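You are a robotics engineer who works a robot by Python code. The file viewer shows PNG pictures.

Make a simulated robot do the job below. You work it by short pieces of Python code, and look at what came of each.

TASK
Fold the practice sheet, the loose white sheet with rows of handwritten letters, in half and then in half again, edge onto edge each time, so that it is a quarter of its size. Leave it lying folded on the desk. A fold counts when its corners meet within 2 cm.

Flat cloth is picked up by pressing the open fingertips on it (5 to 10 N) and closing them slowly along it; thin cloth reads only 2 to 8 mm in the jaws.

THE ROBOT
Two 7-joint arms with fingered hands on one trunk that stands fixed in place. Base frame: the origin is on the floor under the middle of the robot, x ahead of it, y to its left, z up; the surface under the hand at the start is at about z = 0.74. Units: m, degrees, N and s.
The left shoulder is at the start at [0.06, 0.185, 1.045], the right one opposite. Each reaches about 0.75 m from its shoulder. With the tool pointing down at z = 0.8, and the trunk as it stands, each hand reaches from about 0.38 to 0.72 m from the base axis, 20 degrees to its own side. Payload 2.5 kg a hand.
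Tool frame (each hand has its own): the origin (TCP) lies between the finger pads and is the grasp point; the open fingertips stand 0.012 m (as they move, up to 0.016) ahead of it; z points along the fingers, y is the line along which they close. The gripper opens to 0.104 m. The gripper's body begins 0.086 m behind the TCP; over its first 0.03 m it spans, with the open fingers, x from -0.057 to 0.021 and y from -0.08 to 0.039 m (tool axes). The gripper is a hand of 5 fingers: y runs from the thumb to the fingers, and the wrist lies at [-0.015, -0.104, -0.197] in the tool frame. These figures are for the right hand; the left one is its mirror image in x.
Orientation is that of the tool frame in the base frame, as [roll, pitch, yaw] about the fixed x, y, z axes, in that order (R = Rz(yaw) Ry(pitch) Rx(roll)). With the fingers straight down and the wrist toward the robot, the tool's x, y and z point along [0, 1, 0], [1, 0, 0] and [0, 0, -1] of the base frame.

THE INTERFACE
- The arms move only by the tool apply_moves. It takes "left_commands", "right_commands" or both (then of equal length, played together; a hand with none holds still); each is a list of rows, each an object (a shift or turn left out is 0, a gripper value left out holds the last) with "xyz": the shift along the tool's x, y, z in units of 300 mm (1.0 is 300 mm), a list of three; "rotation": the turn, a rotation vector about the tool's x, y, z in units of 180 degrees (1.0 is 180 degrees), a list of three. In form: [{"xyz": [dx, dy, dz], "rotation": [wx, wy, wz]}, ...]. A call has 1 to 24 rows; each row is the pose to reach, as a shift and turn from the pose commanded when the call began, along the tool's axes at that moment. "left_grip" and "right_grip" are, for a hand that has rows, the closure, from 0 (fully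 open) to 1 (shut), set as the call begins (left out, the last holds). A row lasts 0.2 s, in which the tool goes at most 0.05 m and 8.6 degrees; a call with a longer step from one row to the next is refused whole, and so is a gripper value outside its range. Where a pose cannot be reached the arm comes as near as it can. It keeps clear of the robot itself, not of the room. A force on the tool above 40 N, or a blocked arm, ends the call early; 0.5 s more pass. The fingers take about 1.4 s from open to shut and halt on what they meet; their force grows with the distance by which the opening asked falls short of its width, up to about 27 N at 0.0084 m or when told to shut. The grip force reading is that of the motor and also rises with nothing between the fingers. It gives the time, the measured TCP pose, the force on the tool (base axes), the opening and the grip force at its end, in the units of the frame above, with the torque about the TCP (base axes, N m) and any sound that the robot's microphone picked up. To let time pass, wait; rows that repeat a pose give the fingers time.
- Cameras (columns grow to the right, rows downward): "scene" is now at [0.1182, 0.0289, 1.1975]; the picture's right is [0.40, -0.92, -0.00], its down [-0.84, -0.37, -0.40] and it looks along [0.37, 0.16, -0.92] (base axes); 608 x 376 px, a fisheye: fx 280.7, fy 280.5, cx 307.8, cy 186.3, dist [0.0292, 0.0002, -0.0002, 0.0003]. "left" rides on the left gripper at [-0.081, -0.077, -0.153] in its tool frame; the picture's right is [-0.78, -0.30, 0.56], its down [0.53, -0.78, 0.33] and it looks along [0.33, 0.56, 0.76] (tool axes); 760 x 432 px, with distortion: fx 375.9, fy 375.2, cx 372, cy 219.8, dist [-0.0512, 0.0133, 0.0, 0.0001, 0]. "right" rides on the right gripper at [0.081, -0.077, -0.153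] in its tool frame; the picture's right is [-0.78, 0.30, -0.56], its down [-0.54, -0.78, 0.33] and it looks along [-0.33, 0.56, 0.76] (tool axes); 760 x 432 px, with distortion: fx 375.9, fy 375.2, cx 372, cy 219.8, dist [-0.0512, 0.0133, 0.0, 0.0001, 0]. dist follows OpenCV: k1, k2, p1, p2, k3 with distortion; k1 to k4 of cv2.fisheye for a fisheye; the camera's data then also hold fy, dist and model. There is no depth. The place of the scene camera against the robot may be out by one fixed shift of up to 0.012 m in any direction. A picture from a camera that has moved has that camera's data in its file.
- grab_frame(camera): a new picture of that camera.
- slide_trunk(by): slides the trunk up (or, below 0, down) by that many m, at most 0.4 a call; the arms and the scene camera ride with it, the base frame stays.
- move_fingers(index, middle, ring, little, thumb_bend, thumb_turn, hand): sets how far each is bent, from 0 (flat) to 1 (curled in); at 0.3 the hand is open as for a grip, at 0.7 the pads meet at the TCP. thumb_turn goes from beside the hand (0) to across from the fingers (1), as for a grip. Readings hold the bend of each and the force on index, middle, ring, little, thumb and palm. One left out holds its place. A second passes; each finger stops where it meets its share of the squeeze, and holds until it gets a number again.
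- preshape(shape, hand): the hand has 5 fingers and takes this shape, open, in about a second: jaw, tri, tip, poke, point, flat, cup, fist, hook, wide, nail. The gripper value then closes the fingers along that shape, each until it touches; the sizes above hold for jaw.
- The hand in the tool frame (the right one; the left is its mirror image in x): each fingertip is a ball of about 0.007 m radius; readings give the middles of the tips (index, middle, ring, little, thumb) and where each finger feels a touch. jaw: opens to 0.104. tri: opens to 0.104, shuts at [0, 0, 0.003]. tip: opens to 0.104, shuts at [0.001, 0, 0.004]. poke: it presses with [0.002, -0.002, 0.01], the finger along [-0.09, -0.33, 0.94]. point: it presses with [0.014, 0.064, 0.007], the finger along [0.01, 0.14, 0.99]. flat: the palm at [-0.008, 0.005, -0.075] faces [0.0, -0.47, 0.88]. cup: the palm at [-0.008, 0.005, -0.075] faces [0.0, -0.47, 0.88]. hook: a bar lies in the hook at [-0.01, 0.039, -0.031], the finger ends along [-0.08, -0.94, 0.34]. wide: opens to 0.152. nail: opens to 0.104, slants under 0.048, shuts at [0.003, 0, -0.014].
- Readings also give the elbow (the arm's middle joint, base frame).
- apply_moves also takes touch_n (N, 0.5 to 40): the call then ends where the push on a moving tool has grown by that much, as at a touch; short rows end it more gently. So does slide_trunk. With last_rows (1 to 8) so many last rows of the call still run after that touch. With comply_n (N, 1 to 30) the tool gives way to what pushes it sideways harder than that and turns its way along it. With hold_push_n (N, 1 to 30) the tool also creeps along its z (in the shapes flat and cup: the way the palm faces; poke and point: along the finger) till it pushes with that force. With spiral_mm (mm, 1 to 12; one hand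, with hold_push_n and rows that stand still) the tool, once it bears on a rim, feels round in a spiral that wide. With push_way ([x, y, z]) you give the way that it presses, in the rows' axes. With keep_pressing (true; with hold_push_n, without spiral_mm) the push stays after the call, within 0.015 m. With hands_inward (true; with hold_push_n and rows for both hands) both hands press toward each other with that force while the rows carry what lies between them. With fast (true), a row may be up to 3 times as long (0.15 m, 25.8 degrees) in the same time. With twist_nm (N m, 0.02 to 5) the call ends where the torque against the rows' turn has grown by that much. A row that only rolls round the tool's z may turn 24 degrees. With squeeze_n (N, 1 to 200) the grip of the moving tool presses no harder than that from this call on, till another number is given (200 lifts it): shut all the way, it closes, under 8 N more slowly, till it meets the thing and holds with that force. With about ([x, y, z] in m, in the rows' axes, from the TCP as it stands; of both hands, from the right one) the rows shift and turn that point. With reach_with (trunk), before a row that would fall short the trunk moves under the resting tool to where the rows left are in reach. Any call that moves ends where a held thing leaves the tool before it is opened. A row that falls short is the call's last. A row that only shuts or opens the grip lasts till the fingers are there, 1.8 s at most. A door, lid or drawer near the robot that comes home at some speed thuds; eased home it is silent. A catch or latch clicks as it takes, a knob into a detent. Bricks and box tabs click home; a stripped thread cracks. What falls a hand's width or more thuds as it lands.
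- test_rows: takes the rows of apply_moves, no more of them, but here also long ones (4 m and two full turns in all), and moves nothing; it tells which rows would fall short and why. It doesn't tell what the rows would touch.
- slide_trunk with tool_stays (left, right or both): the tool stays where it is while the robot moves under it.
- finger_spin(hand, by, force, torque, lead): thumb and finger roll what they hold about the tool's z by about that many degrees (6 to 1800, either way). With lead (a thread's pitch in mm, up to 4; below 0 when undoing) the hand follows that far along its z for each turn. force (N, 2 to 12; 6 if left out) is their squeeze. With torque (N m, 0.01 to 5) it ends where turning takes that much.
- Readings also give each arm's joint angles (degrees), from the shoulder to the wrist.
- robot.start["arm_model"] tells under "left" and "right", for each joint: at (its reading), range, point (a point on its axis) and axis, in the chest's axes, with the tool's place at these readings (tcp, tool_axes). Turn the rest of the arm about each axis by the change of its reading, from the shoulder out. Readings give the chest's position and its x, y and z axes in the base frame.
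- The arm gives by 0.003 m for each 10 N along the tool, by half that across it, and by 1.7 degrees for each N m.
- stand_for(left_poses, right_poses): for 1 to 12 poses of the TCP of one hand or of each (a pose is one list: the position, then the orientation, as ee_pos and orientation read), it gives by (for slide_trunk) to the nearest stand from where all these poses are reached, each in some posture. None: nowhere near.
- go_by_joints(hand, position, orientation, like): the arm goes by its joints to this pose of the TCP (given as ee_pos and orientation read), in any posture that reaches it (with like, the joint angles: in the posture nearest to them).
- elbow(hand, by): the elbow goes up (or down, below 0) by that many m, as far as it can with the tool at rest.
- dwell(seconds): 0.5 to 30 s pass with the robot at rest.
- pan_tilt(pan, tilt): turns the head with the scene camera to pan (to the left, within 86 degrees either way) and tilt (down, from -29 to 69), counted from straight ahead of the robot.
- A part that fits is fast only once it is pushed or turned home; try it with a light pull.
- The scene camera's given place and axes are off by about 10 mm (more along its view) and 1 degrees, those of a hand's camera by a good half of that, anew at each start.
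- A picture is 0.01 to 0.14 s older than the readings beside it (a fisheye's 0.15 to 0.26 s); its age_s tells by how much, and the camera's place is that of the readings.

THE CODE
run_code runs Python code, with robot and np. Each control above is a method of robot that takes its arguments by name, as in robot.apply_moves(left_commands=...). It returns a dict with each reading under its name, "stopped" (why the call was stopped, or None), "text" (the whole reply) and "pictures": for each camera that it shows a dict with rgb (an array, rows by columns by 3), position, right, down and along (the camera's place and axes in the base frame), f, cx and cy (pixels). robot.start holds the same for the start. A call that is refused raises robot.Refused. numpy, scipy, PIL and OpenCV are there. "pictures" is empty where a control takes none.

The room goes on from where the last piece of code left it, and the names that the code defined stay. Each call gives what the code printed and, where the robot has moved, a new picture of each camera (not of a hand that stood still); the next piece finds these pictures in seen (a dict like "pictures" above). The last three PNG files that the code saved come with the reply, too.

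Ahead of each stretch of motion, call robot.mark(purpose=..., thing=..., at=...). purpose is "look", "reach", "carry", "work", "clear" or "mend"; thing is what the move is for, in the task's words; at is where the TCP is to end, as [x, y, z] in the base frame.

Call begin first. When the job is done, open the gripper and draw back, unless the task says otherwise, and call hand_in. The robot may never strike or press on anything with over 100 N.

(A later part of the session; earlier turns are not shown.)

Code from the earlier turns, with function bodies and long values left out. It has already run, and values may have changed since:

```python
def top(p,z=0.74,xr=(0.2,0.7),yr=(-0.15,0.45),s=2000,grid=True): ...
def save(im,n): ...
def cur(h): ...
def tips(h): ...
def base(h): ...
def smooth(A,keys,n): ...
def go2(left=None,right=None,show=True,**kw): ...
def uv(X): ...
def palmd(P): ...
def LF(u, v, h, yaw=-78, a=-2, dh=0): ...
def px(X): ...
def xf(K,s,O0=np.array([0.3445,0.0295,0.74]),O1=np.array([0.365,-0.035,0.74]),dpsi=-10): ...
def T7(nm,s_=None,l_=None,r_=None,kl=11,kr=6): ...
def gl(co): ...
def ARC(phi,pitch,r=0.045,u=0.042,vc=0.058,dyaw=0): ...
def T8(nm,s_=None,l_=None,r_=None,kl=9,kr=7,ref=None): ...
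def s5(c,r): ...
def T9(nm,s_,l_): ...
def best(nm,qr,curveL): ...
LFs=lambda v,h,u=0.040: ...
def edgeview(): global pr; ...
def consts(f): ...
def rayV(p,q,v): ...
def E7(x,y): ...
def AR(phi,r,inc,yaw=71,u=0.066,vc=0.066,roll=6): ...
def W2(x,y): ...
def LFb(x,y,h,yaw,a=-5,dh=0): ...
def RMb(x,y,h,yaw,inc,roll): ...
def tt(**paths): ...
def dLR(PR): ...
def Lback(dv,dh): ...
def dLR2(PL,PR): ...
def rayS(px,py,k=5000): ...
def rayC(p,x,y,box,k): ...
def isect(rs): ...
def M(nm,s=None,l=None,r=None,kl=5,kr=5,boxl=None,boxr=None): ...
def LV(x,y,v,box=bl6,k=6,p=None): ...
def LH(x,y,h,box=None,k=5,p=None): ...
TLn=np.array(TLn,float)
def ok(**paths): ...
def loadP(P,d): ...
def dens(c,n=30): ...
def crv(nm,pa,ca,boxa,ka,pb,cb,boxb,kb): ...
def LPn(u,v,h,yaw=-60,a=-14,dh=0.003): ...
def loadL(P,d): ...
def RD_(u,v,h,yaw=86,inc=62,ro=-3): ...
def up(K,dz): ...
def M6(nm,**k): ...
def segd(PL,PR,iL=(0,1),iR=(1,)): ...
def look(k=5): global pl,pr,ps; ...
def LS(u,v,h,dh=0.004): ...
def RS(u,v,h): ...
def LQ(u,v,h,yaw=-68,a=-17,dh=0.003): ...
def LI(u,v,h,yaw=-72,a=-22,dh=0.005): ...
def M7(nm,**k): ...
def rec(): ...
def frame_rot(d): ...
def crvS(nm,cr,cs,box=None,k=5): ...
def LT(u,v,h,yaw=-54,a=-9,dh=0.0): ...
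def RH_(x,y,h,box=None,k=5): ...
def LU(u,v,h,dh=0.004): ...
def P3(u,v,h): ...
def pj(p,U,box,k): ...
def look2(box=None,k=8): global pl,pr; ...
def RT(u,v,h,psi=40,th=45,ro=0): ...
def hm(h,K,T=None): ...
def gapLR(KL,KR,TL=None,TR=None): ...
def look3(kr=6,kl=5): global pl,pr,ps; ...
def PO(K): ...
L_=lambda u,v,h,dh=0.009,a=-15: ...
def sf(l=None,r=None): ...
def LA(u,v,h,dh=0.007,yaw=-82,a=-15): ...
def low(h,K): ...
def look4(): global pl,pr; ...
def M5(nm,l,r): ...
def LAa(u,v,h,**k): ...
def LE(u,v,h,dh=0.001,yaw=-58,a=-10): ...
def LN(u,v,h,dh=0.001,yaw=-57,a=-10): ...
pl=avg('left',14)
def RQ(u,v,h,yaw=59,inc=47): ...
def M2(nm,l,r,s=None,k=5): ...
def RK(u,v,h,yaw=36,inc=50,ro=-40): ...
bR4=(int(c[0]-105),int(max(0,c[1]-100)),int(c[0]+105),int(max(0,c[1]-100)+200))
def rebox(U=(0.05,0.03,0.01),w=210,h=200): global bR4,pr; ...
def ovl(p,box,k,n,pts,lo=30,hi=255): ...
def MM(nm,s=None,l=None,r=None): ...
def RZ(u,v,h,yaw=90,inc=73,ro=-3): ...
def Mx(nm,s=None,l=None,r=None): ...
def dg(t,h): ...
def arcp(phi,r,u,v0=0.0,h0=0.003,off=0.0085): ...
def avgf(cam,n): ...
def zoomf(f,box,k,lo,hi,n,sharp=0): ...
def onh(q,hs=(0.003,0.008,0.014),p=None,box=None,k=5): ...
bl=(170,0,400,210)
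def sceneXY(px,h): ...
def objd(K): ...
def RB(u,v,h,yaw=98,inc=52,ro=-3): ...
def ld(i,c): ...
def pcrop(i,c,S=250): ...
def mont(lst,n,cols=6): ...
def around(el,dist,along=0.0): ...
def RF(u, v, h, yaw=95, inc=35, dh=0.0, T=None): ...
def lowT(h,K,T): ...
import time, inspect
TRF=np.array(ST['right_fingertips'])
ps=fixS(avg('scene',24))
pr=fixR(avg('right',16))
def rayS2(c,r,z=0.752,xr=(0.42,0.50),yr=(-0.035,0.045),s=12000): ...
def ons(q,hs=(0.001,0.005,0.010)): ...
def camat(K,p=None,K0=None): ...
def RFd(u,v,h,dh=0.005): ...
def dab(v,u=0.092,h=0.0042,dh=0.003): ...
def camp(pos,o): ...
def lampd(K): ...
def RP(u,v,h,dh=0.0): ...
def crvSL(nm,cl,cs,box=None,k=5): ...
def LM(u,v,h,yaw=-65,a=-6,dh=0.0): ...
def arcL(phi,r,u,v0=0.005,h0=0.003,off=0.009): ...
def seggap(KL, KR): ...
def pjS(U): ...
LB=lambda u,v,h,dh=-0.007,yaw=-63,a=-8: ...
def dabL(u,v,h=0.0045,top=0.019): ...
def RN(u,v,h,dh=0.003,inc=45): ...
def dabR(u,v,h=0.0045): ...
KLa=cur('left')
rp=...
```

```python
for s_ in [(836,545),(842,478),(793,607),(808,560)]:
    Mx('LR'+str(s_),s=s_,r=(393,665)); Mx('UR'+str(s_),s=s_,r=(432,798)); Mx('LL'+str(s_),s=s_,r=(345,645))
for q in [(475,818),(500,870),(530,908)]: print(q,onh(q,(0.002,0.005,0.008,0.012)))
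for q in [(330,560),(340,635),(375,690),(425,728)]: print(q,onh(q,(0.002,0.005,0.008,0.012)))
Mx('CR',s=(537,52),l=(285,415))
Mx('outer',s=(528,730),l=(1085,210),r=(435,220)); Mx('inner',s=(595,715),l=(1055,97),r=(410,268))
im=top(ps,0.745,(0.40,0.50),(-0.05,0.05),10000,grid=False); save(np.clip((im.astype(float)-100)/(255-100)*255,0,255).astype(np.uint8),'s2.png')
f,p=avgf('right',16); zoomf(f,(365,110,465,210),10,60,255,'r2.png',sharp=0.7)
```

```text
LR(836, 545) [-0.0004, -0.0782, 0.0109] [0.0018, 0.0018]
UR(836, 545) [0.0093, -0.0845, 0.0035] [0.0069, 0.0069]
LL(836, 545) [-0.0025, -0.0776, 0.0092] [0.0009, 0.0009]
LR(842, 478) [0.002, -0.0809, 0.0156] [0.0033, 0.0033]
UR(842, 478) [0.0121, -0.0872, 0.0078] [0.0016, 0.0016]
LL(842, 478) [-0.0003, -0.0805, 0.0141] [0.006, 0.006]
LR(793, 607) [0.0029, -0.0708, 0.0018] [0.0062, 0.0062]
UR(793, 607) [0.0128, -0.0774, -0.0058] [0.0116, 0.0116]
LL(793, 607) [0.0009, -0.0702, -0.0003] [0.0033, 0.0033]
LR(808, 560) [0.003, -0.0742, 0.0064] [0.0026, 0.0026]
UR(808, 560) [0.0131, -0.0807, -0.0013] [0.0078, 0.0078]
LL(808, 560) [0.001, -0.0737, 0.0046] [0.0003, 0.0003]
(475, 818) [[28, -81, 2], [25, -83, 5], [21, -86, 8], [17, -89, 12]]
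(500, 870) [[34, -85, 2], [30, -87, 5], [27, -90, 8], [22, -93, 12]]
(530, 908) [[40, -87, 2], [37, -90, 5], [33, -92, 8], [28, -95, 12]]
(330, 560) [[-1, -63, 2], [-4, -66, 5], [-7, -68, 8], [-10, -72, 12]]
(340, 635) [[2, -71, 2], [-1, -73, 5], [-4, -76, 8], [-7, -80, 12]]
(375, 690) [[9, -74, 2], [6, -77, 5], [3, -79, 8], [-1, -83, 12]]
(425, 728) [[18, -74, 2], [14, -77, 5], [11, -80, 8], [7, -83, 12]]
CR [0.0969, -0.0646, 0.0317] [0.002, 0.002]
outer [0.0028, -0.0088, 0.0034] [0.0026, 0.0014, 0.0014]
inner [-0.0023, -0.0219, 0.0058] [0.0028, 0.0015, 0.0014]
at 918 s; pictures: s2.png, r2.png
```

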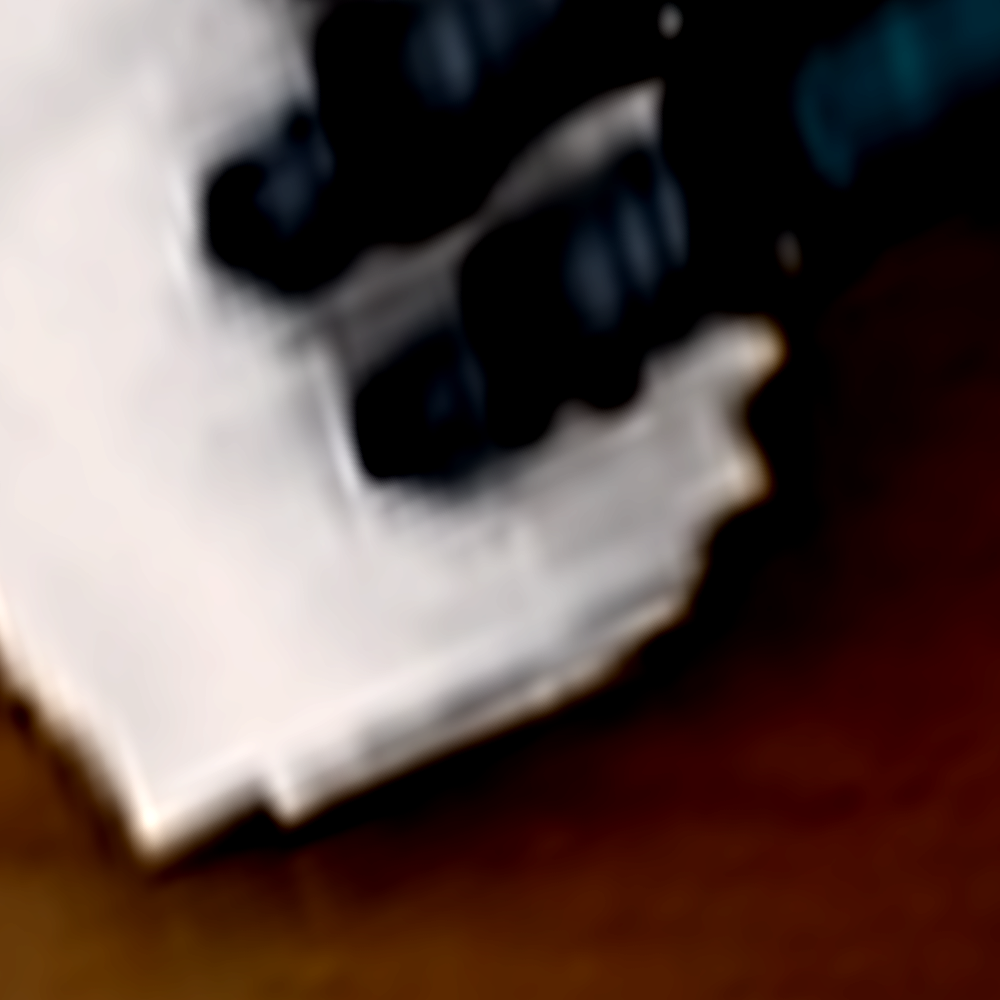

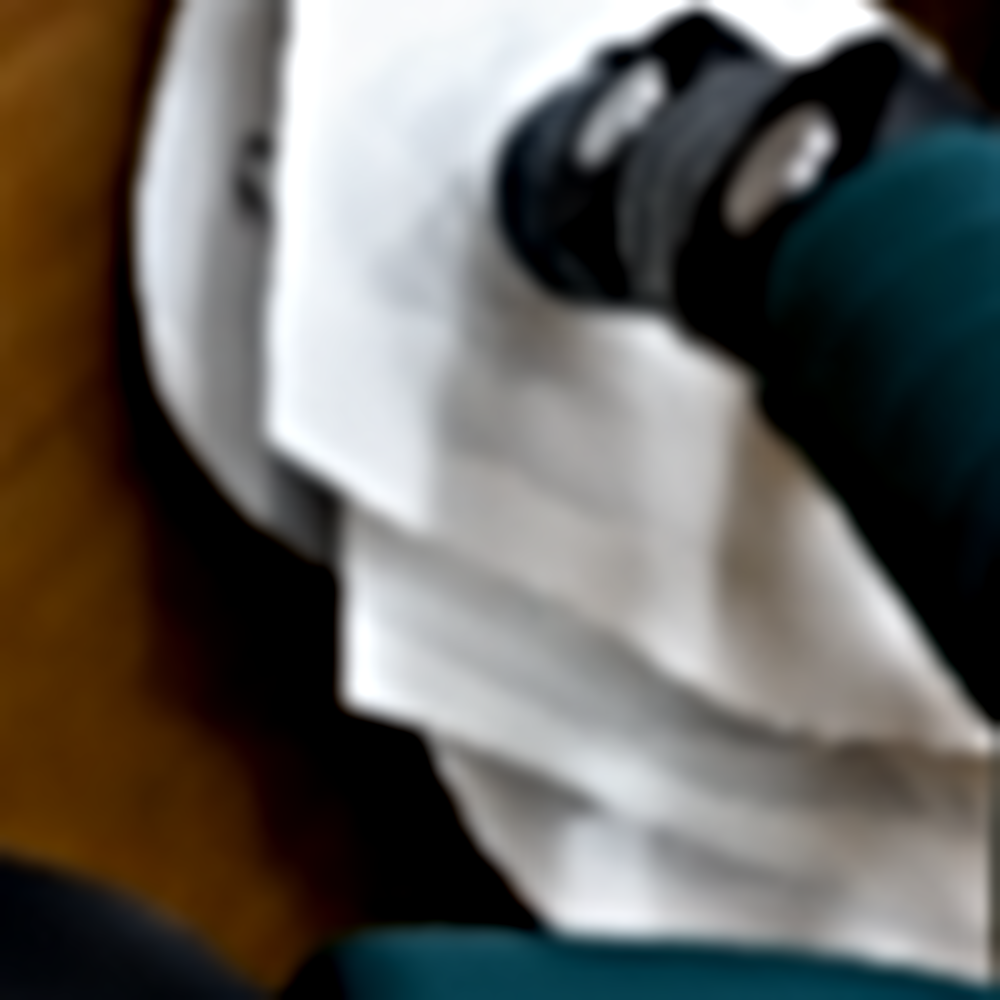

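```python
rp=smooth(base('right'),[RP(0.048,-0.052,0.035),RP(0.052,-0.075,0.052),RP(0.055,-0.100,0.050)],9)
ok(right=rp)
robot.mark(purpose='clear',thing='practice sheet',at=list(rp[-1][0]))
go2(right=rp)
rebox((0.03,-0.05,0.015),w=230,h=210)
look3(kr=5)
```

```text
stopped: None t 920.3 chest [0.0034, 0.0009, 1.0543]
right [0.528, -0.1235, 0.774] [-176.7, 13.7, -165.1] F [0.8, 0.2, 0.3] w 0.1663 g 0.1 ff [0.2, 0.0, 0.1, 0.0, 0.0, 0.0] q [65.9, 33.1, -61.5, 65.2, -82.9, 76.0, 94.1]
(278, 0, 508, 210)
R [[0.055, -0.1001, 0.0499]] L [[0.0632, 0.0009, 0.0157], [0.0867, -0.0059, 0.0078]]
at 920 s; pictures: scene, right, r.png, s.png, l.png
```

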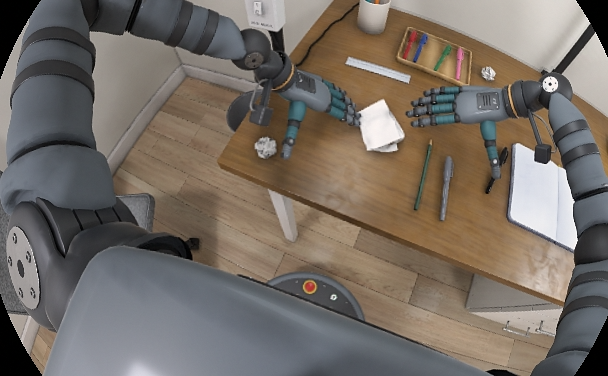

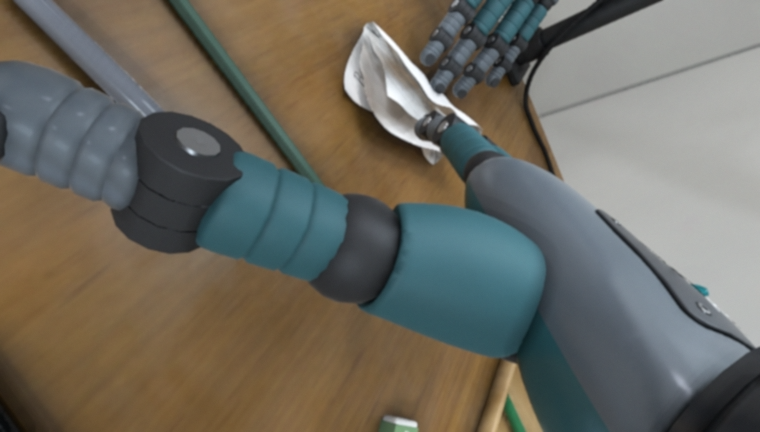

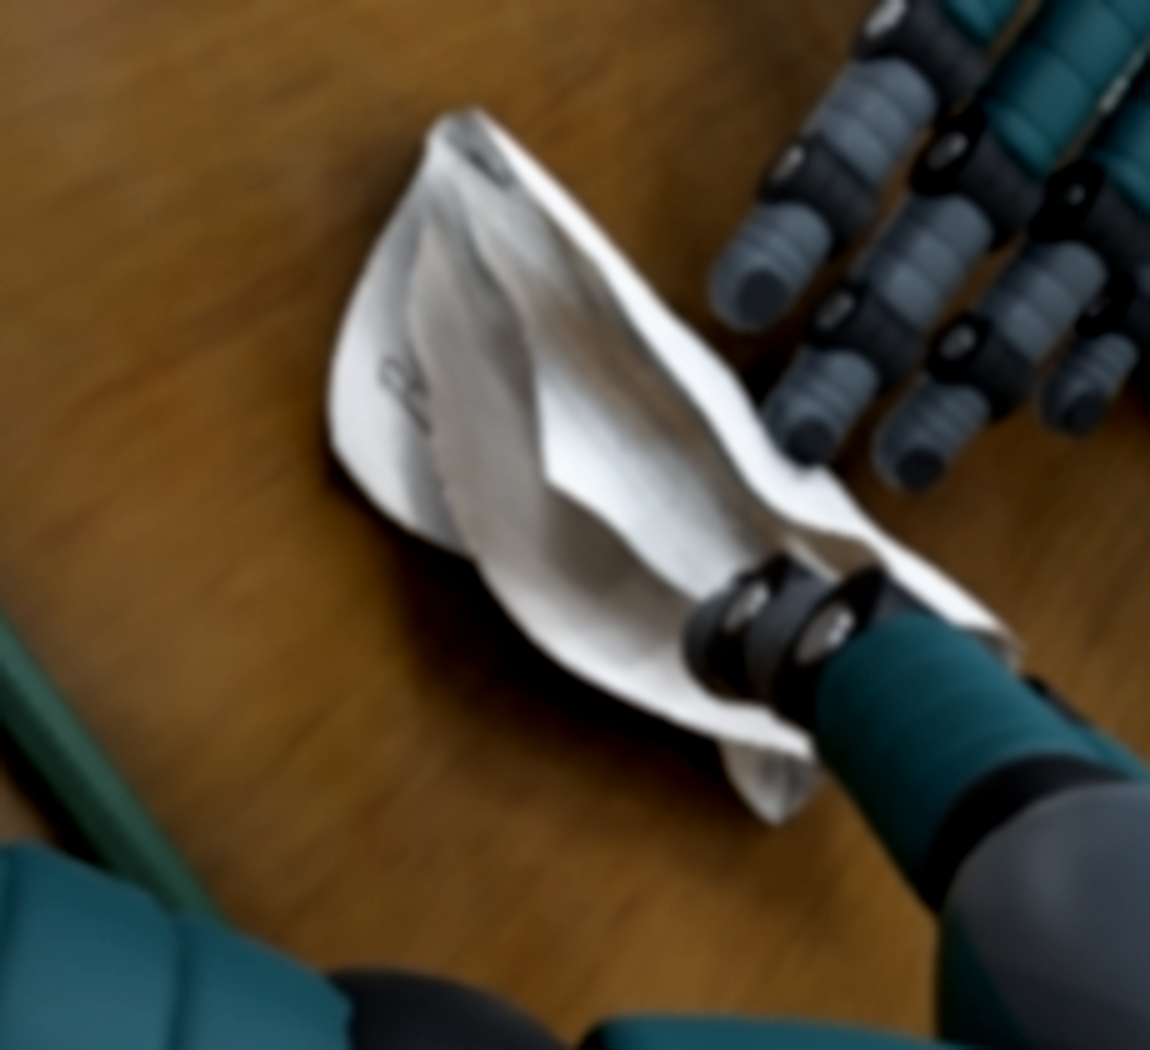

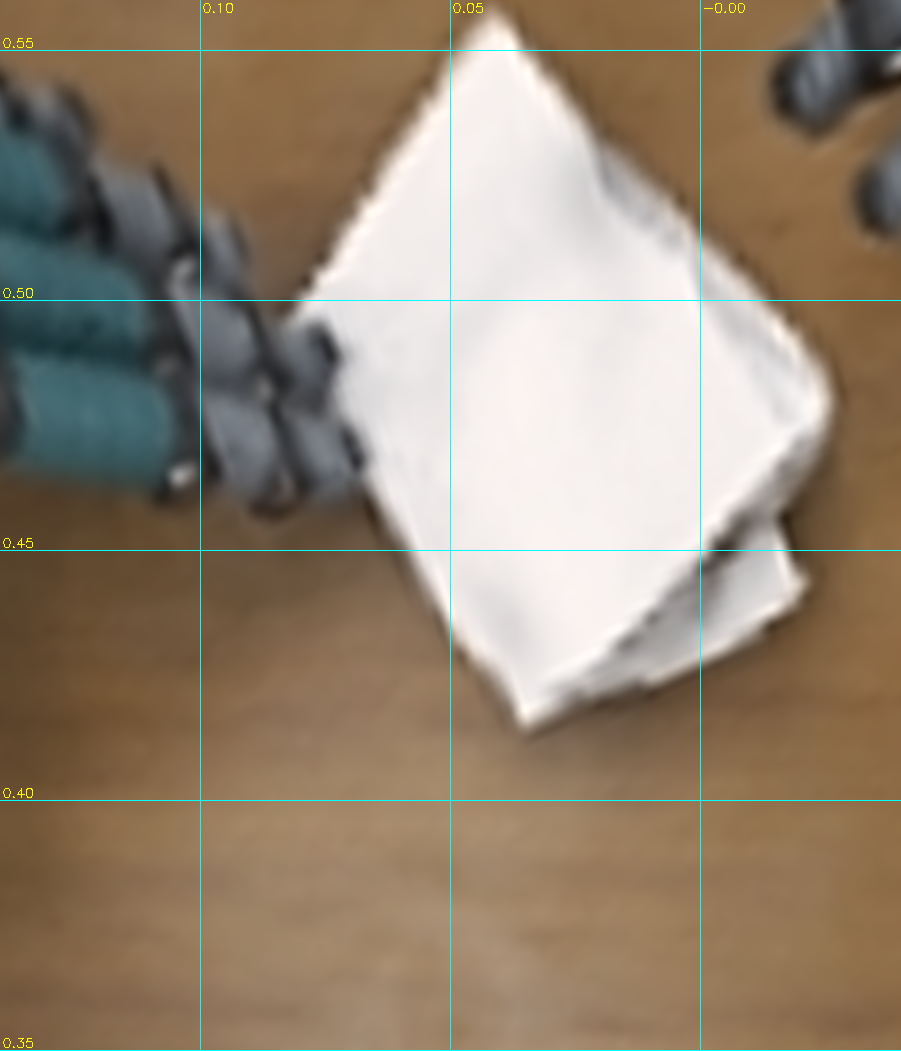

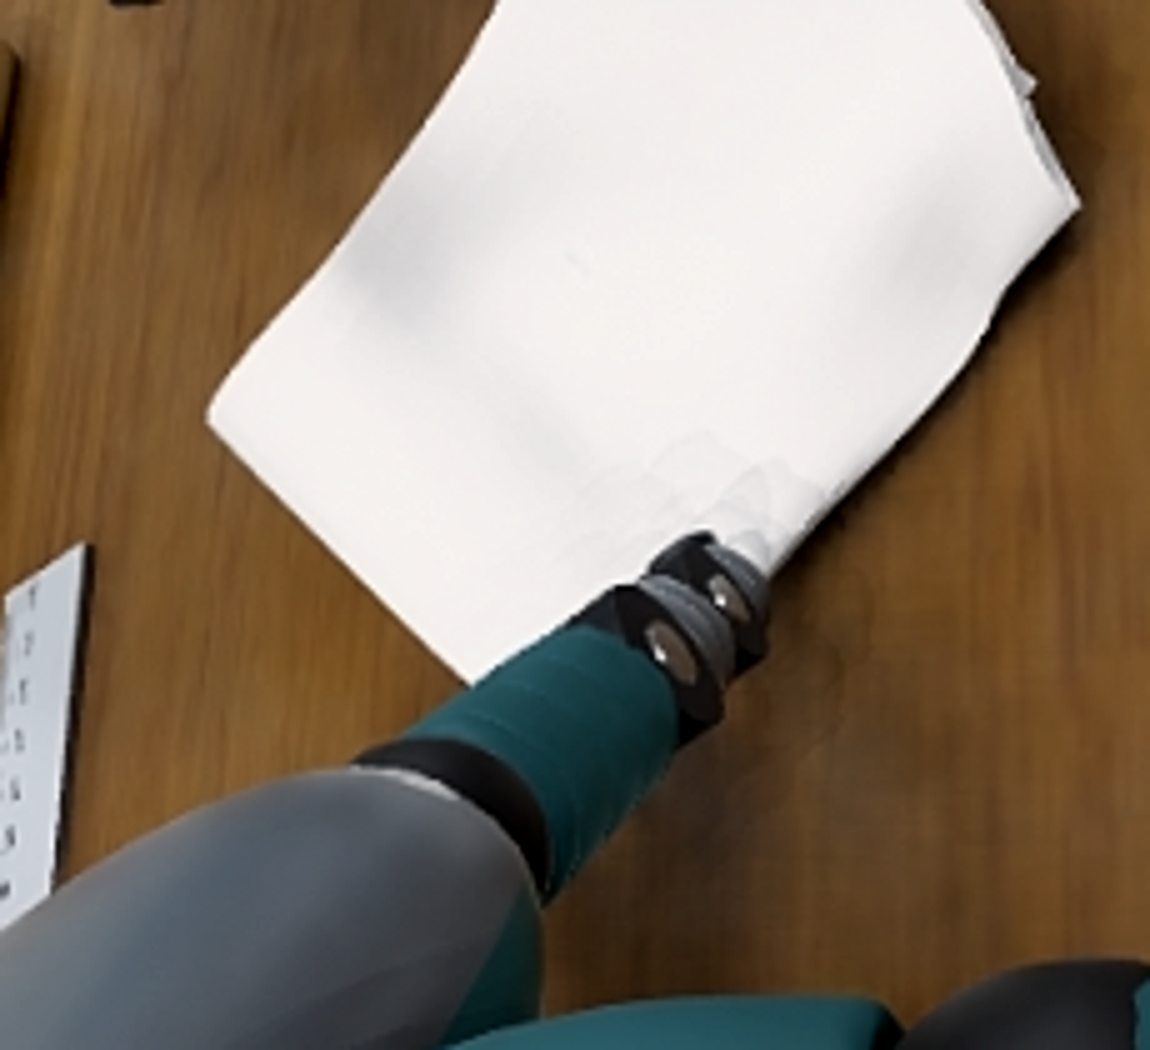

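```python
Mx('CR',s=(495,12),l=(207,418),r=(1020,650))
Mx('UR',s=(828,415),r=(545,478)); Mx('LL',s=(806,585),r=(335,440))
lp=smooth(base('left'),[LB(0.087,-0.002,0.012),LB(0.080,0.008,0.024),LB(0.066,0.018,0.032)],7)
ok(left=lp)
robot.mark(purpose='clear',thing='practice sheet',at=list(lp[-1][0]))
go2(left=lp)
look3(kr=5)
```

```text
CR [0.0975, -0.0555, 0.0448] [0.003, 0.0017, 0.0015]
UR [0.0107, -0.0799, 0.03] [0.0016, 0.0016]
LL [-0.0023, -0.0711, 0.0048] [0.0007, 0.0007]
stopped: None t 921.9 chest [0.0041, -0.0004, 1.0546]
left [0.4019, 0.1789, 0.7673] [-172.7, -6.1, 27.0] F [-0.1, 0.3, 0.0] w 0.1681 g 0.0 ff [0.0, 0.1, 0.0, 0.0, 0.1, 0.0] q [-55.2, 130.4, 25.8, 116.3, 97.6, -18.6, -14.0]
R [[0.0548, -0.1001, 0.0498]] L [[0.0414, 0.0224, 0.0418], [0.065, 0.0165, 0.0333]]
at 922 s; pictures: scene, left, r.png, s.png, l.png
```

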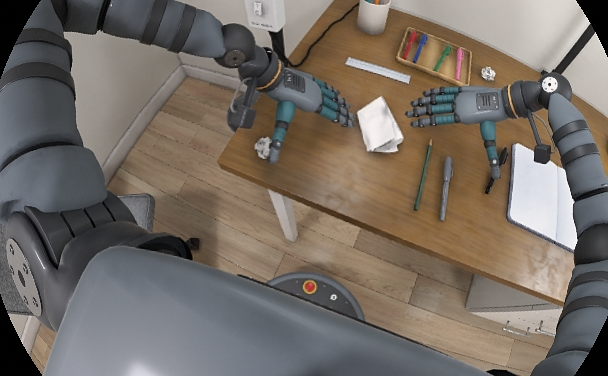

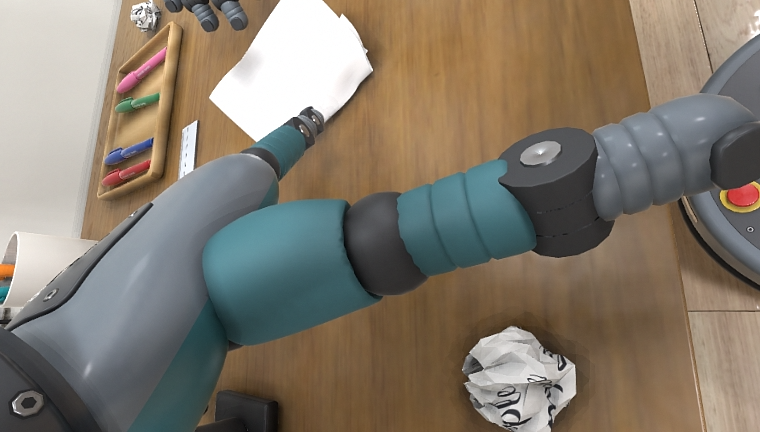

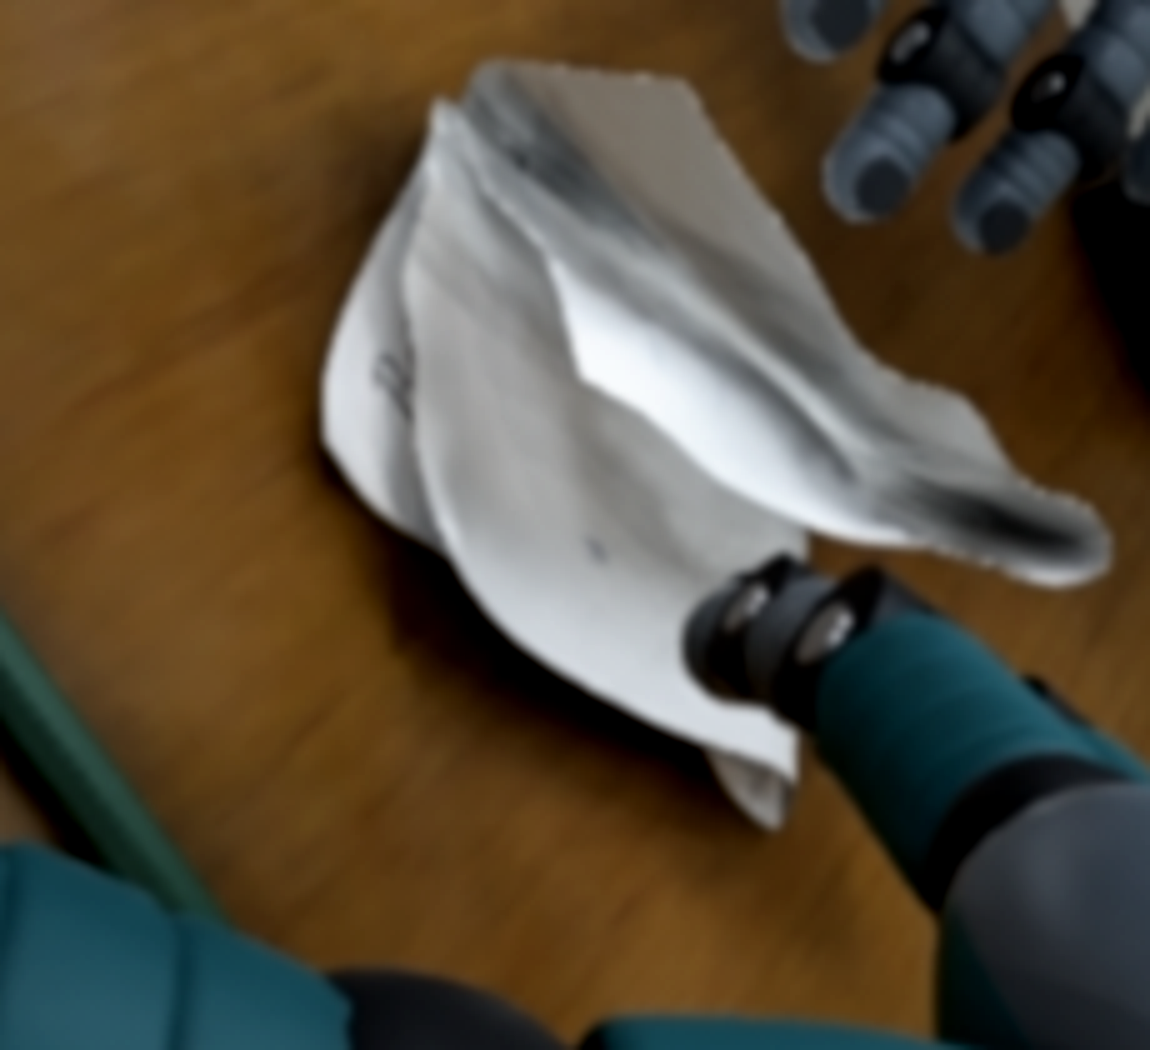

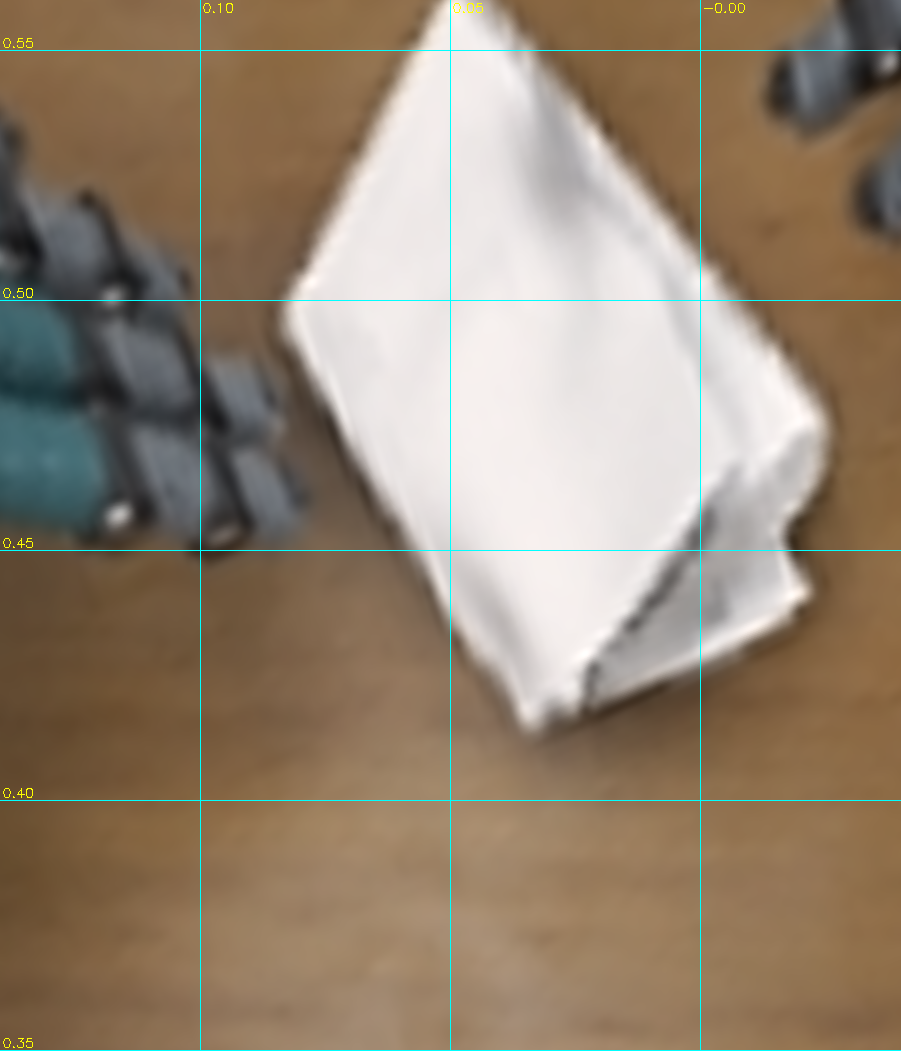

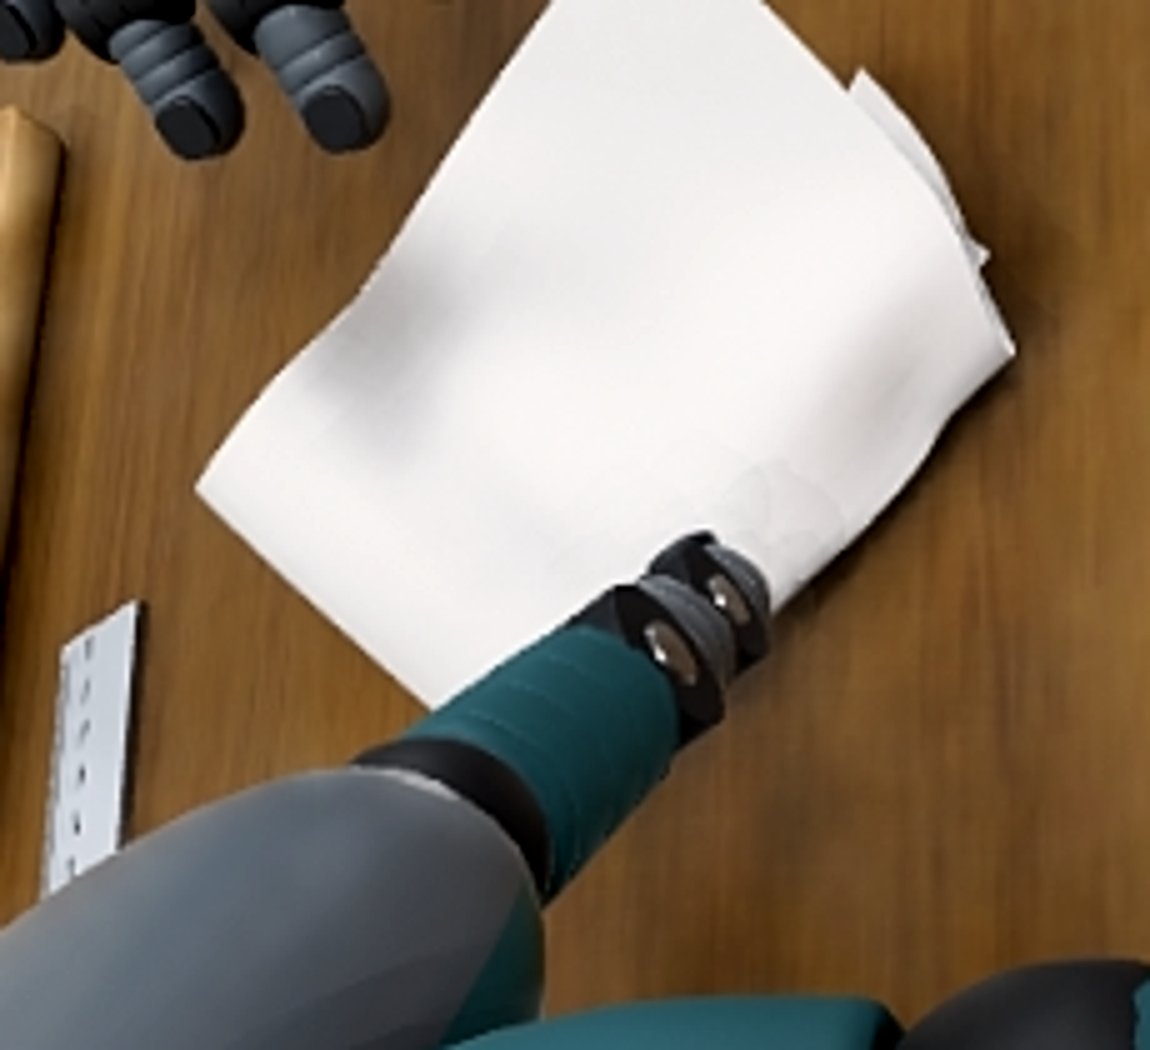

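```python
Mx('LR',s=(735,455),r=(685,82)); Mx('UR',s=(822,415),r=(582,378)); Mx('LL',s=(810,592),l=(862,68),r=(325,440))
Mx('CR',l=(196,488),r=(1105,550)); Mx('outer hinge',s=(532,735),l=(1015,350)); Mx('inner hinge',l=(990,255),r=(440,100))
print([ (U,pj(pr,U,bR4,5).tolist()) for U in [(0.003,-0.009,0.002),(0.003,-0.02,0.005),(0.003,-0.02,0.012)]])
crvSL('top near edge',[(1015,350),(995,305),(975,265),(955,225),(925,185),(890,140),(850,90),(800,35),(765,0)],[(532,735),(550,705),(580,680),(600,650),(640,595),(680,535),(710,490),(735,455)])
crvS('top near edge r',[(470,95),(490,62),(550,66),(620,74),(685,82)],[(532,735),(550,705),(580,680),(600,650),(640,595),(680,535),(710,490),(735,455)],bR4,5)
crvSL('top far edge',[(430,708),(380,660),(300,585),(240,530),(196,488)],[(283,315),(320,240),(370,140),(420,45),(460,-30)])
f,p=avgf('right',16); zoomf(f,(345,0,435,90),11,60,255,'r2.png',sharp=0.7)
f,p=avgf('left',16); zoomf(f,(325,10,385,110),10,150,255,'l2.png')
im=top(ps,0.745,(0.40,0.49),(-0.03,0.06),11000,grid=False); save(np.clip((im.astype(float)-100)/(255-100)*255,0,255).astype(np.uint8),'s2.png')
```

```text
LR [-0.0049, -0.0483, 0.0586] [0.0018, 0.0018]
UR [0.0051, -0.0742, 0.0397] [0.0014, 0.0014]
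LL [-0.003, -0.0723, 0.0054] [0.0021, 0.0024, 0.0005]
CR [0.0936, -0.0476, 0.0618] [0.0002, 0.0002]
outer hinge [0.0016, -0.0102, 0.003] [0.0027, 0.0027]
inner hinge [-0.0029, -0.0163, 0.0133] [0.0004, 0.0004]
[((0.003, -0.009, 0.002), [424.0, 136.0]), ((0.003, -0.02, 0.005), [426.0, 180.0]), ((0.003, -0.02, 0.012), [461.0, 155.0])]
top near edge [[5, -18, -2, 0.0], [3, -20, 4, 0.0], [1, -22, 9, 0.0], [-1, -23, 16, 0.0], [-2, -25, 21, 0.0], [-3, -29, 27, 0.0], [-4, -33, 33, 0.0], [-4, -38, 40, 0.0], [-4, -41, 44, 0.0]]
top near edge r [[-0.004, -0.0217, 0.0206, 0.0], [-0.0062, -0.022, 0.0263, 0.0], [-0.0063, -0.0327, 0.0388, 0.0], [-0.0059, -0.0433, 0.0513, 0.0], [-0.0049, -0.0483, 0.0586, 0.0018]]
top far edge [[102, -31, 23, 0.0], [101, -37, 31, 0.0], [100, -46, 42, 0.0], [98, -50, 52, 0.4], [91, -46, 62, 1.8]]
at 922 s; pictures: r2.png, l2.png, s2.png
```

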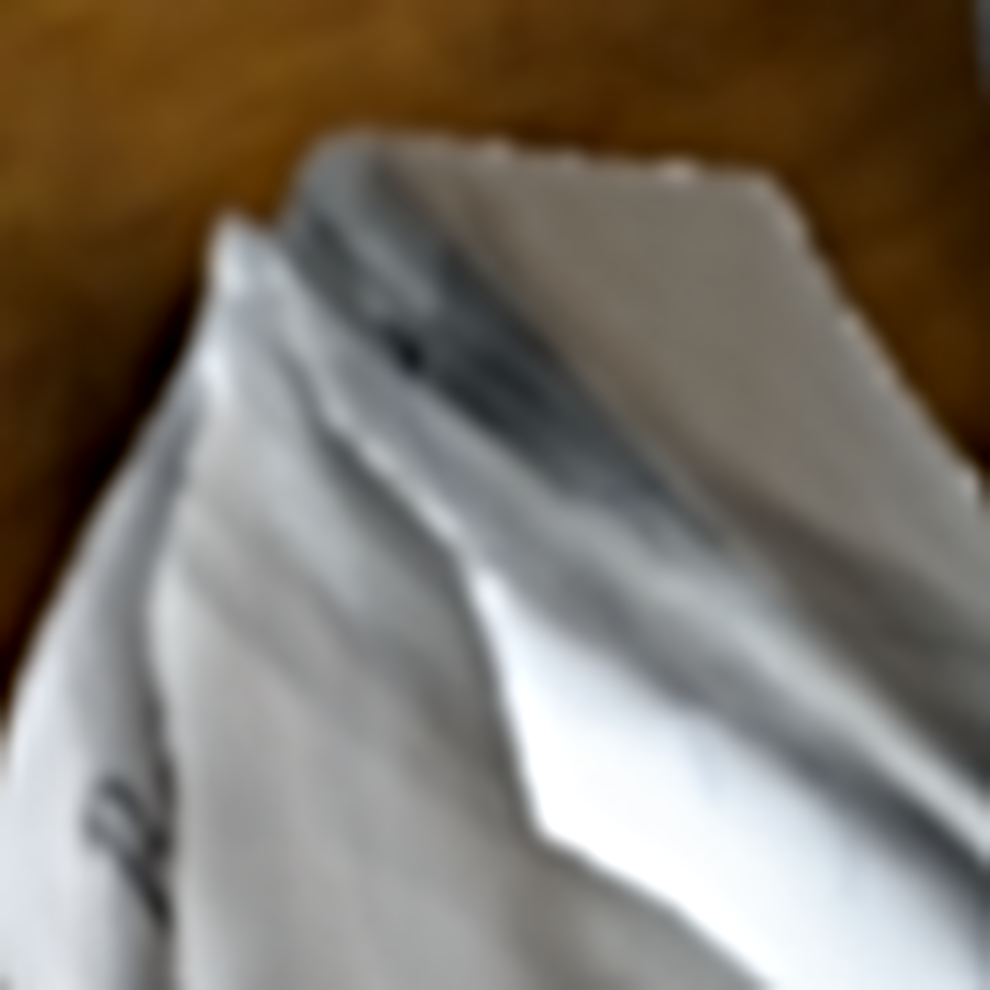

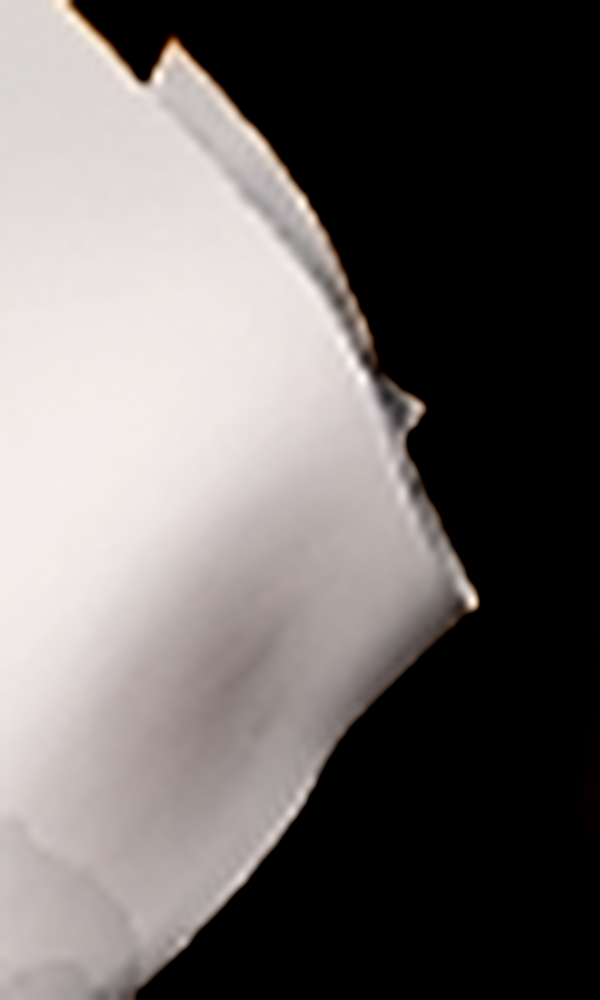

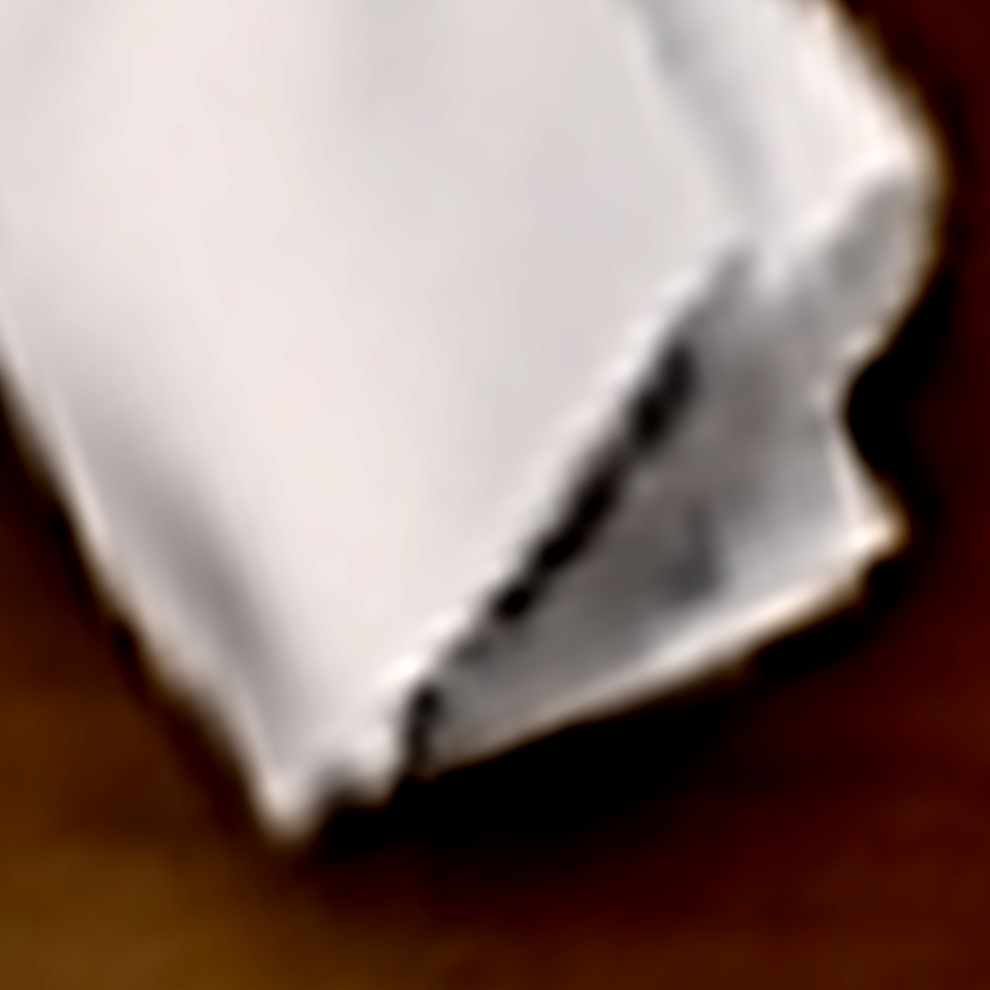

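```python
print(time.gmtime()[3:5])
for q in [(283,318),(310,375),(350,445),(400,530),(450,625),(490,675),(532,735)]: print(q,ons(q,(0.001,0.004,0.008)))
for q in [(1015,350),(950,418),(905,490),(850,548),(775,612)]: print(q,onh(q,(0.001,0.004,0.008),pl,bl))
crvS('UL',[(410,290),(420,450),(445,550),(500,630),(600,690),(700,740),(795,780)],[(700,600),(760,560),(790,520),(822,470),(830,430),(800,380),(750,320),(700,262),(640,190),(580,120)],bR4,5)
for q in [(445,550),(500,630),(600,690),(700,740),(795,780),(778,830)]: print(q,onh(q,(0.002,0.008,0.014)))
for u,yaw in [(0.06,-44),(0.06,-47),(0.035,-47),(0.012,-47),(0.012,-53),(0.012,-58)]:
    for v in(-0.035,-0.015):
        K=LF(u,v,0.005,yaw,-8,0.0003); print(u,v,yaw,tt(left=[K])[:70],palmd(K),np.round(uv(K[0]+K[1]@TLn[1])*1000).tolist())
```

```text
(17, 58)
(283, 318) [[98, -7, 1], [96, -6, 4], [92, -5, 8]]
(310, 375) [[85, -6, 1], [83, -5, 4], [80, -4, 8]]
(350, 445) [[69, -6, 1], [67, -5, 4], [64, -4, 8]]
(400, 530) [[49, -7, 1], [47, -6, 4], [44, -5, 8]]
(450, 625) [[27, -6, 1], [25, -5, 4], [23, -4, 8]]
(490, 675) [[15, -8, 1], [13, -7, 4], [10, -6, 8]]
(532, 735) [[0, -10, 1], [-2, -9, 4], [-4, -7, 8]]
(1015, 350) [[5, -15, 1], [4, -12, 4], [3, -7, 8]]
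(950, 418) [[17, -15, 1], [16, -12, 4], [15, -7, 8]]
(905, 490) [[28, -12, 1], [27, -9, 4], [25, -4, 8]]
(850, 548) [[39, -12, 1], [38, -9, 4], [36, -4, 8]]
(775, 612) [[54, -14, 1], [53, -11, 4], [51, -7, 8]]
UL [[0.0002, -0.048, 0.0119, 0.0004], [0.0055, -0.0721, 0.0137, 0.0], [0.0127, -0.083, 0.0135, 0.0001], [0.0254, -0.0866, 0.0122, 0.0001], [0.0456, -0.0834, 0.012, 0.0], [0.0673, -0.0789, 0.0124, 0.0], [0.0888, -0.074, 0.0139, 0.0]]
(445, 550) [[22, -71, 2], [17, -77, 8], [12, -83, 14]]
(500, 630) [[34, -77, 2], [29, -82, 8], [24, -88, 14]]
(600, 690) [[56, -73, 2], [50, -79, 8], [44, -85, 14]]
(700, 740) [[79, -68, 2], [72, -74, 8], [66, -81, 14]]
(795, 780) [[104, -61, 2], [96, -68, 8], [89, -74, 14]]
(778, 830) [[101, -73, 2], [94, -79, 8], [86, -85, 14]]
0.06 -0.035 -44 left hand would fall short: row 1 (row 1: joint 1, 2 at its end (1 is  [0.103 0.102] [[86.0, -34.0, 5.0]]
0.06 -0.015 -44 left hand would fall short: row 1 (row 1: joint 1, 2 at its end (1 is  [0.089 0.085] [[86.0, -14.0, 5.0]]
0.06 -0.035 -47 left hand would fall short: row 1 (row 1: joint 1, 2 at its end (1 is  [0.1   0.098] [[86.0, -35.0, 5.0]]
0.06 -0.015 -47 left hand would fall short: row 1 (row 1: joint 1, 2 at its end (1 is  [0.086 0.08 ] [[86.0, -15.0, 5.0]]
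0.035 -0.035 -47 left hand would fall short: row 1 (row 1: joint 1, 2 at its end (1 is  [0.103 0.105] [[61.0, -35.0, 5.0]]
0.035 -0.015 -47 left hand would fall short: row 1 (row 1: joint 1, 2 at its end (1 is  [0.09  0.089] [[61.0, -15.0, 5.0]]
0.012 -0.035 -47 left hand would fall short: row 1 (row 1: joint 1, 2 at its end (1 is  [0.107 0.115] [[38.0, -35.0, 5.0]]
0.012 -0.015 -47 left hand would fall short: row 1 (row 1: joint 1, 2 at its end (1 is  [0.094 0.1  ] [[38.0, -15.0, 5.0]]
0.012 -0.035 -53 left hand would fall short: row 1 (row 1: joint 1, 2 at its end (1 is  [0.103 0.105] [[38.0, -38.0, 5.0]]
0.012 -0.015 -53 left hand would fall short: row 1 (row 1: joint 1, 2 at its end (1 is  [0.091 0.09 ] [[38.0, -18.0, 5.0]]
0.012 -0.035 -58 left hand would fall short: row 1 (row 1: joint 1, 2 at its end (1 is  [0.1   0.097] [[37.0, -40.0, 5.0]]
0.012 -0.015 -58 every row is in reach [0.086 0.081] [[37.0, -20.0, 5.0]]
at 922 s; pictures: scene
```

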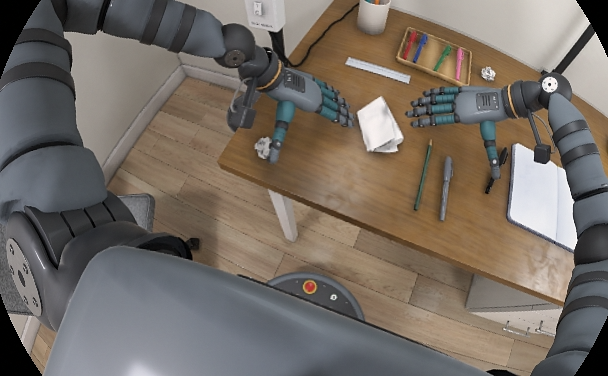

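```python
for u in(0.086,0.06,0.035,0.012):
    for yaw in(-63,-68,-73):
        K=LB(u,-0.034,0.005,-0.007,yaw); print(u,yaw,tt(left=[K])[:60],palmd(K),np.round(uv(np.array([K[0]+K[1]@TLn[i] for i in(0,2)]))*1000).tolist())
rp=smooth(base('right'),[RP(0.072,-0.094,0.032),RP(0.081,-0.078,0.024),RP(0.082,-0.067,0.019)],8)+[RP(0.082,-0.066,0.013),RP(0.082,-0.066,0.009),RP(0.082,-0.066,0.006),RP(0.082,-0.066,0.0035),RP(0.082,-0.066,0.0035)]
print(min(lowT('right',K,TRF) for K in rp),objd(rp[2]))
ok(right=rp)
robot.mark(purpose='work',thing='practice sheet: hold the bottom half while the second fold is rolled',at=list(rp[-1][0]))
go2(right=rp)
rebox((0.04,-0.04,0.02),w=230,h=210)
look3(kr=5)
```

```text
0.086 -63 every row is in reach [0.092 0.075] [[62.0, -27.0, 12.0], [107.0, -29.0, 14.0]]
0.086 -68 every row is in reach [0.093 0.066] [[63.0, -25.0, 12.0], [108.0, -31.0, 14.0]]
0.086 -73 every row is in reach [0.095 0.056] [[64.0, -23.0, 12.0], [108.0, -33.0, 14.0]]
0.06 -63 every row is in reach [0.09 0.08] [[36.0, -27.0, 12.0], [81.0, -29.0, 14.0]]
0.06 -68 every row is in reach [0.088 0.073] [[37.0, -25.0, 12.0], [82.0, -31.0, 14.0]]
0.06 -73 every row is in reach [0.088 0.065] [[38.0, -23.0, 12.0], [82.0, -33.0, 14.0]]
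0.035 -63 every row is in reach [0.093 0.086] [[11.0, -27.0, 12.0], [56.0, -29.0, 14.0]]
0.035 -68 every row is in reach [0.09 0.08] [[12.0, -25.0, 12.0], [57.0, -31.0, 14.0]]
0.035 -73 every row is in reach [0.087 0.073] [[13.0, -23.0, 12.0], [57.0, -33.0, 14.0]]
0.012 -63 every row is in reach [0.096 0.093] [[-12.0, -27.0, 12.0], [33.0, -29.0, 14.0]]
0.012 -68 every row is in reach [0.094 0.087] [[-11.0, -25.0, 12.0], [34.0, -31.0, 14.0]]
0.012 -73 every row is in reach [0.09  0.081] [[-10.0, -23.0, 12.0], [34.0, -33.0, 14.0]]
0.038 {'eraser': 0.098, 'ball2': 0.213, 'tray1': 0.145, 'tray2': 0.116, 'tray3': 0.12}
stopped: None t 924.6 chest [0.0038, -0.0003, 1.0547]
right [0.5344, -0.0801, 0.7296] [-177.3, 13.8, -165.2] F [-0.4, -1.9, 4.5] w 0.1671 g 0.1 ff [0.0, 0.0, 0.1, 0.0, 0.1, 0.1] q [63.0, 25.1, -63.7, 57.8, -85.3, 69.9, 92.0]
(318, 0, 548, 210)
R [[0.0808, -0.0647, 0.0072]] L [[0.0414, 0.0224, 0.0416], [0.065, 0.0165, 0.0331]]
at 925 s; pictures: scene, right, r.png, s.png, l.png
```

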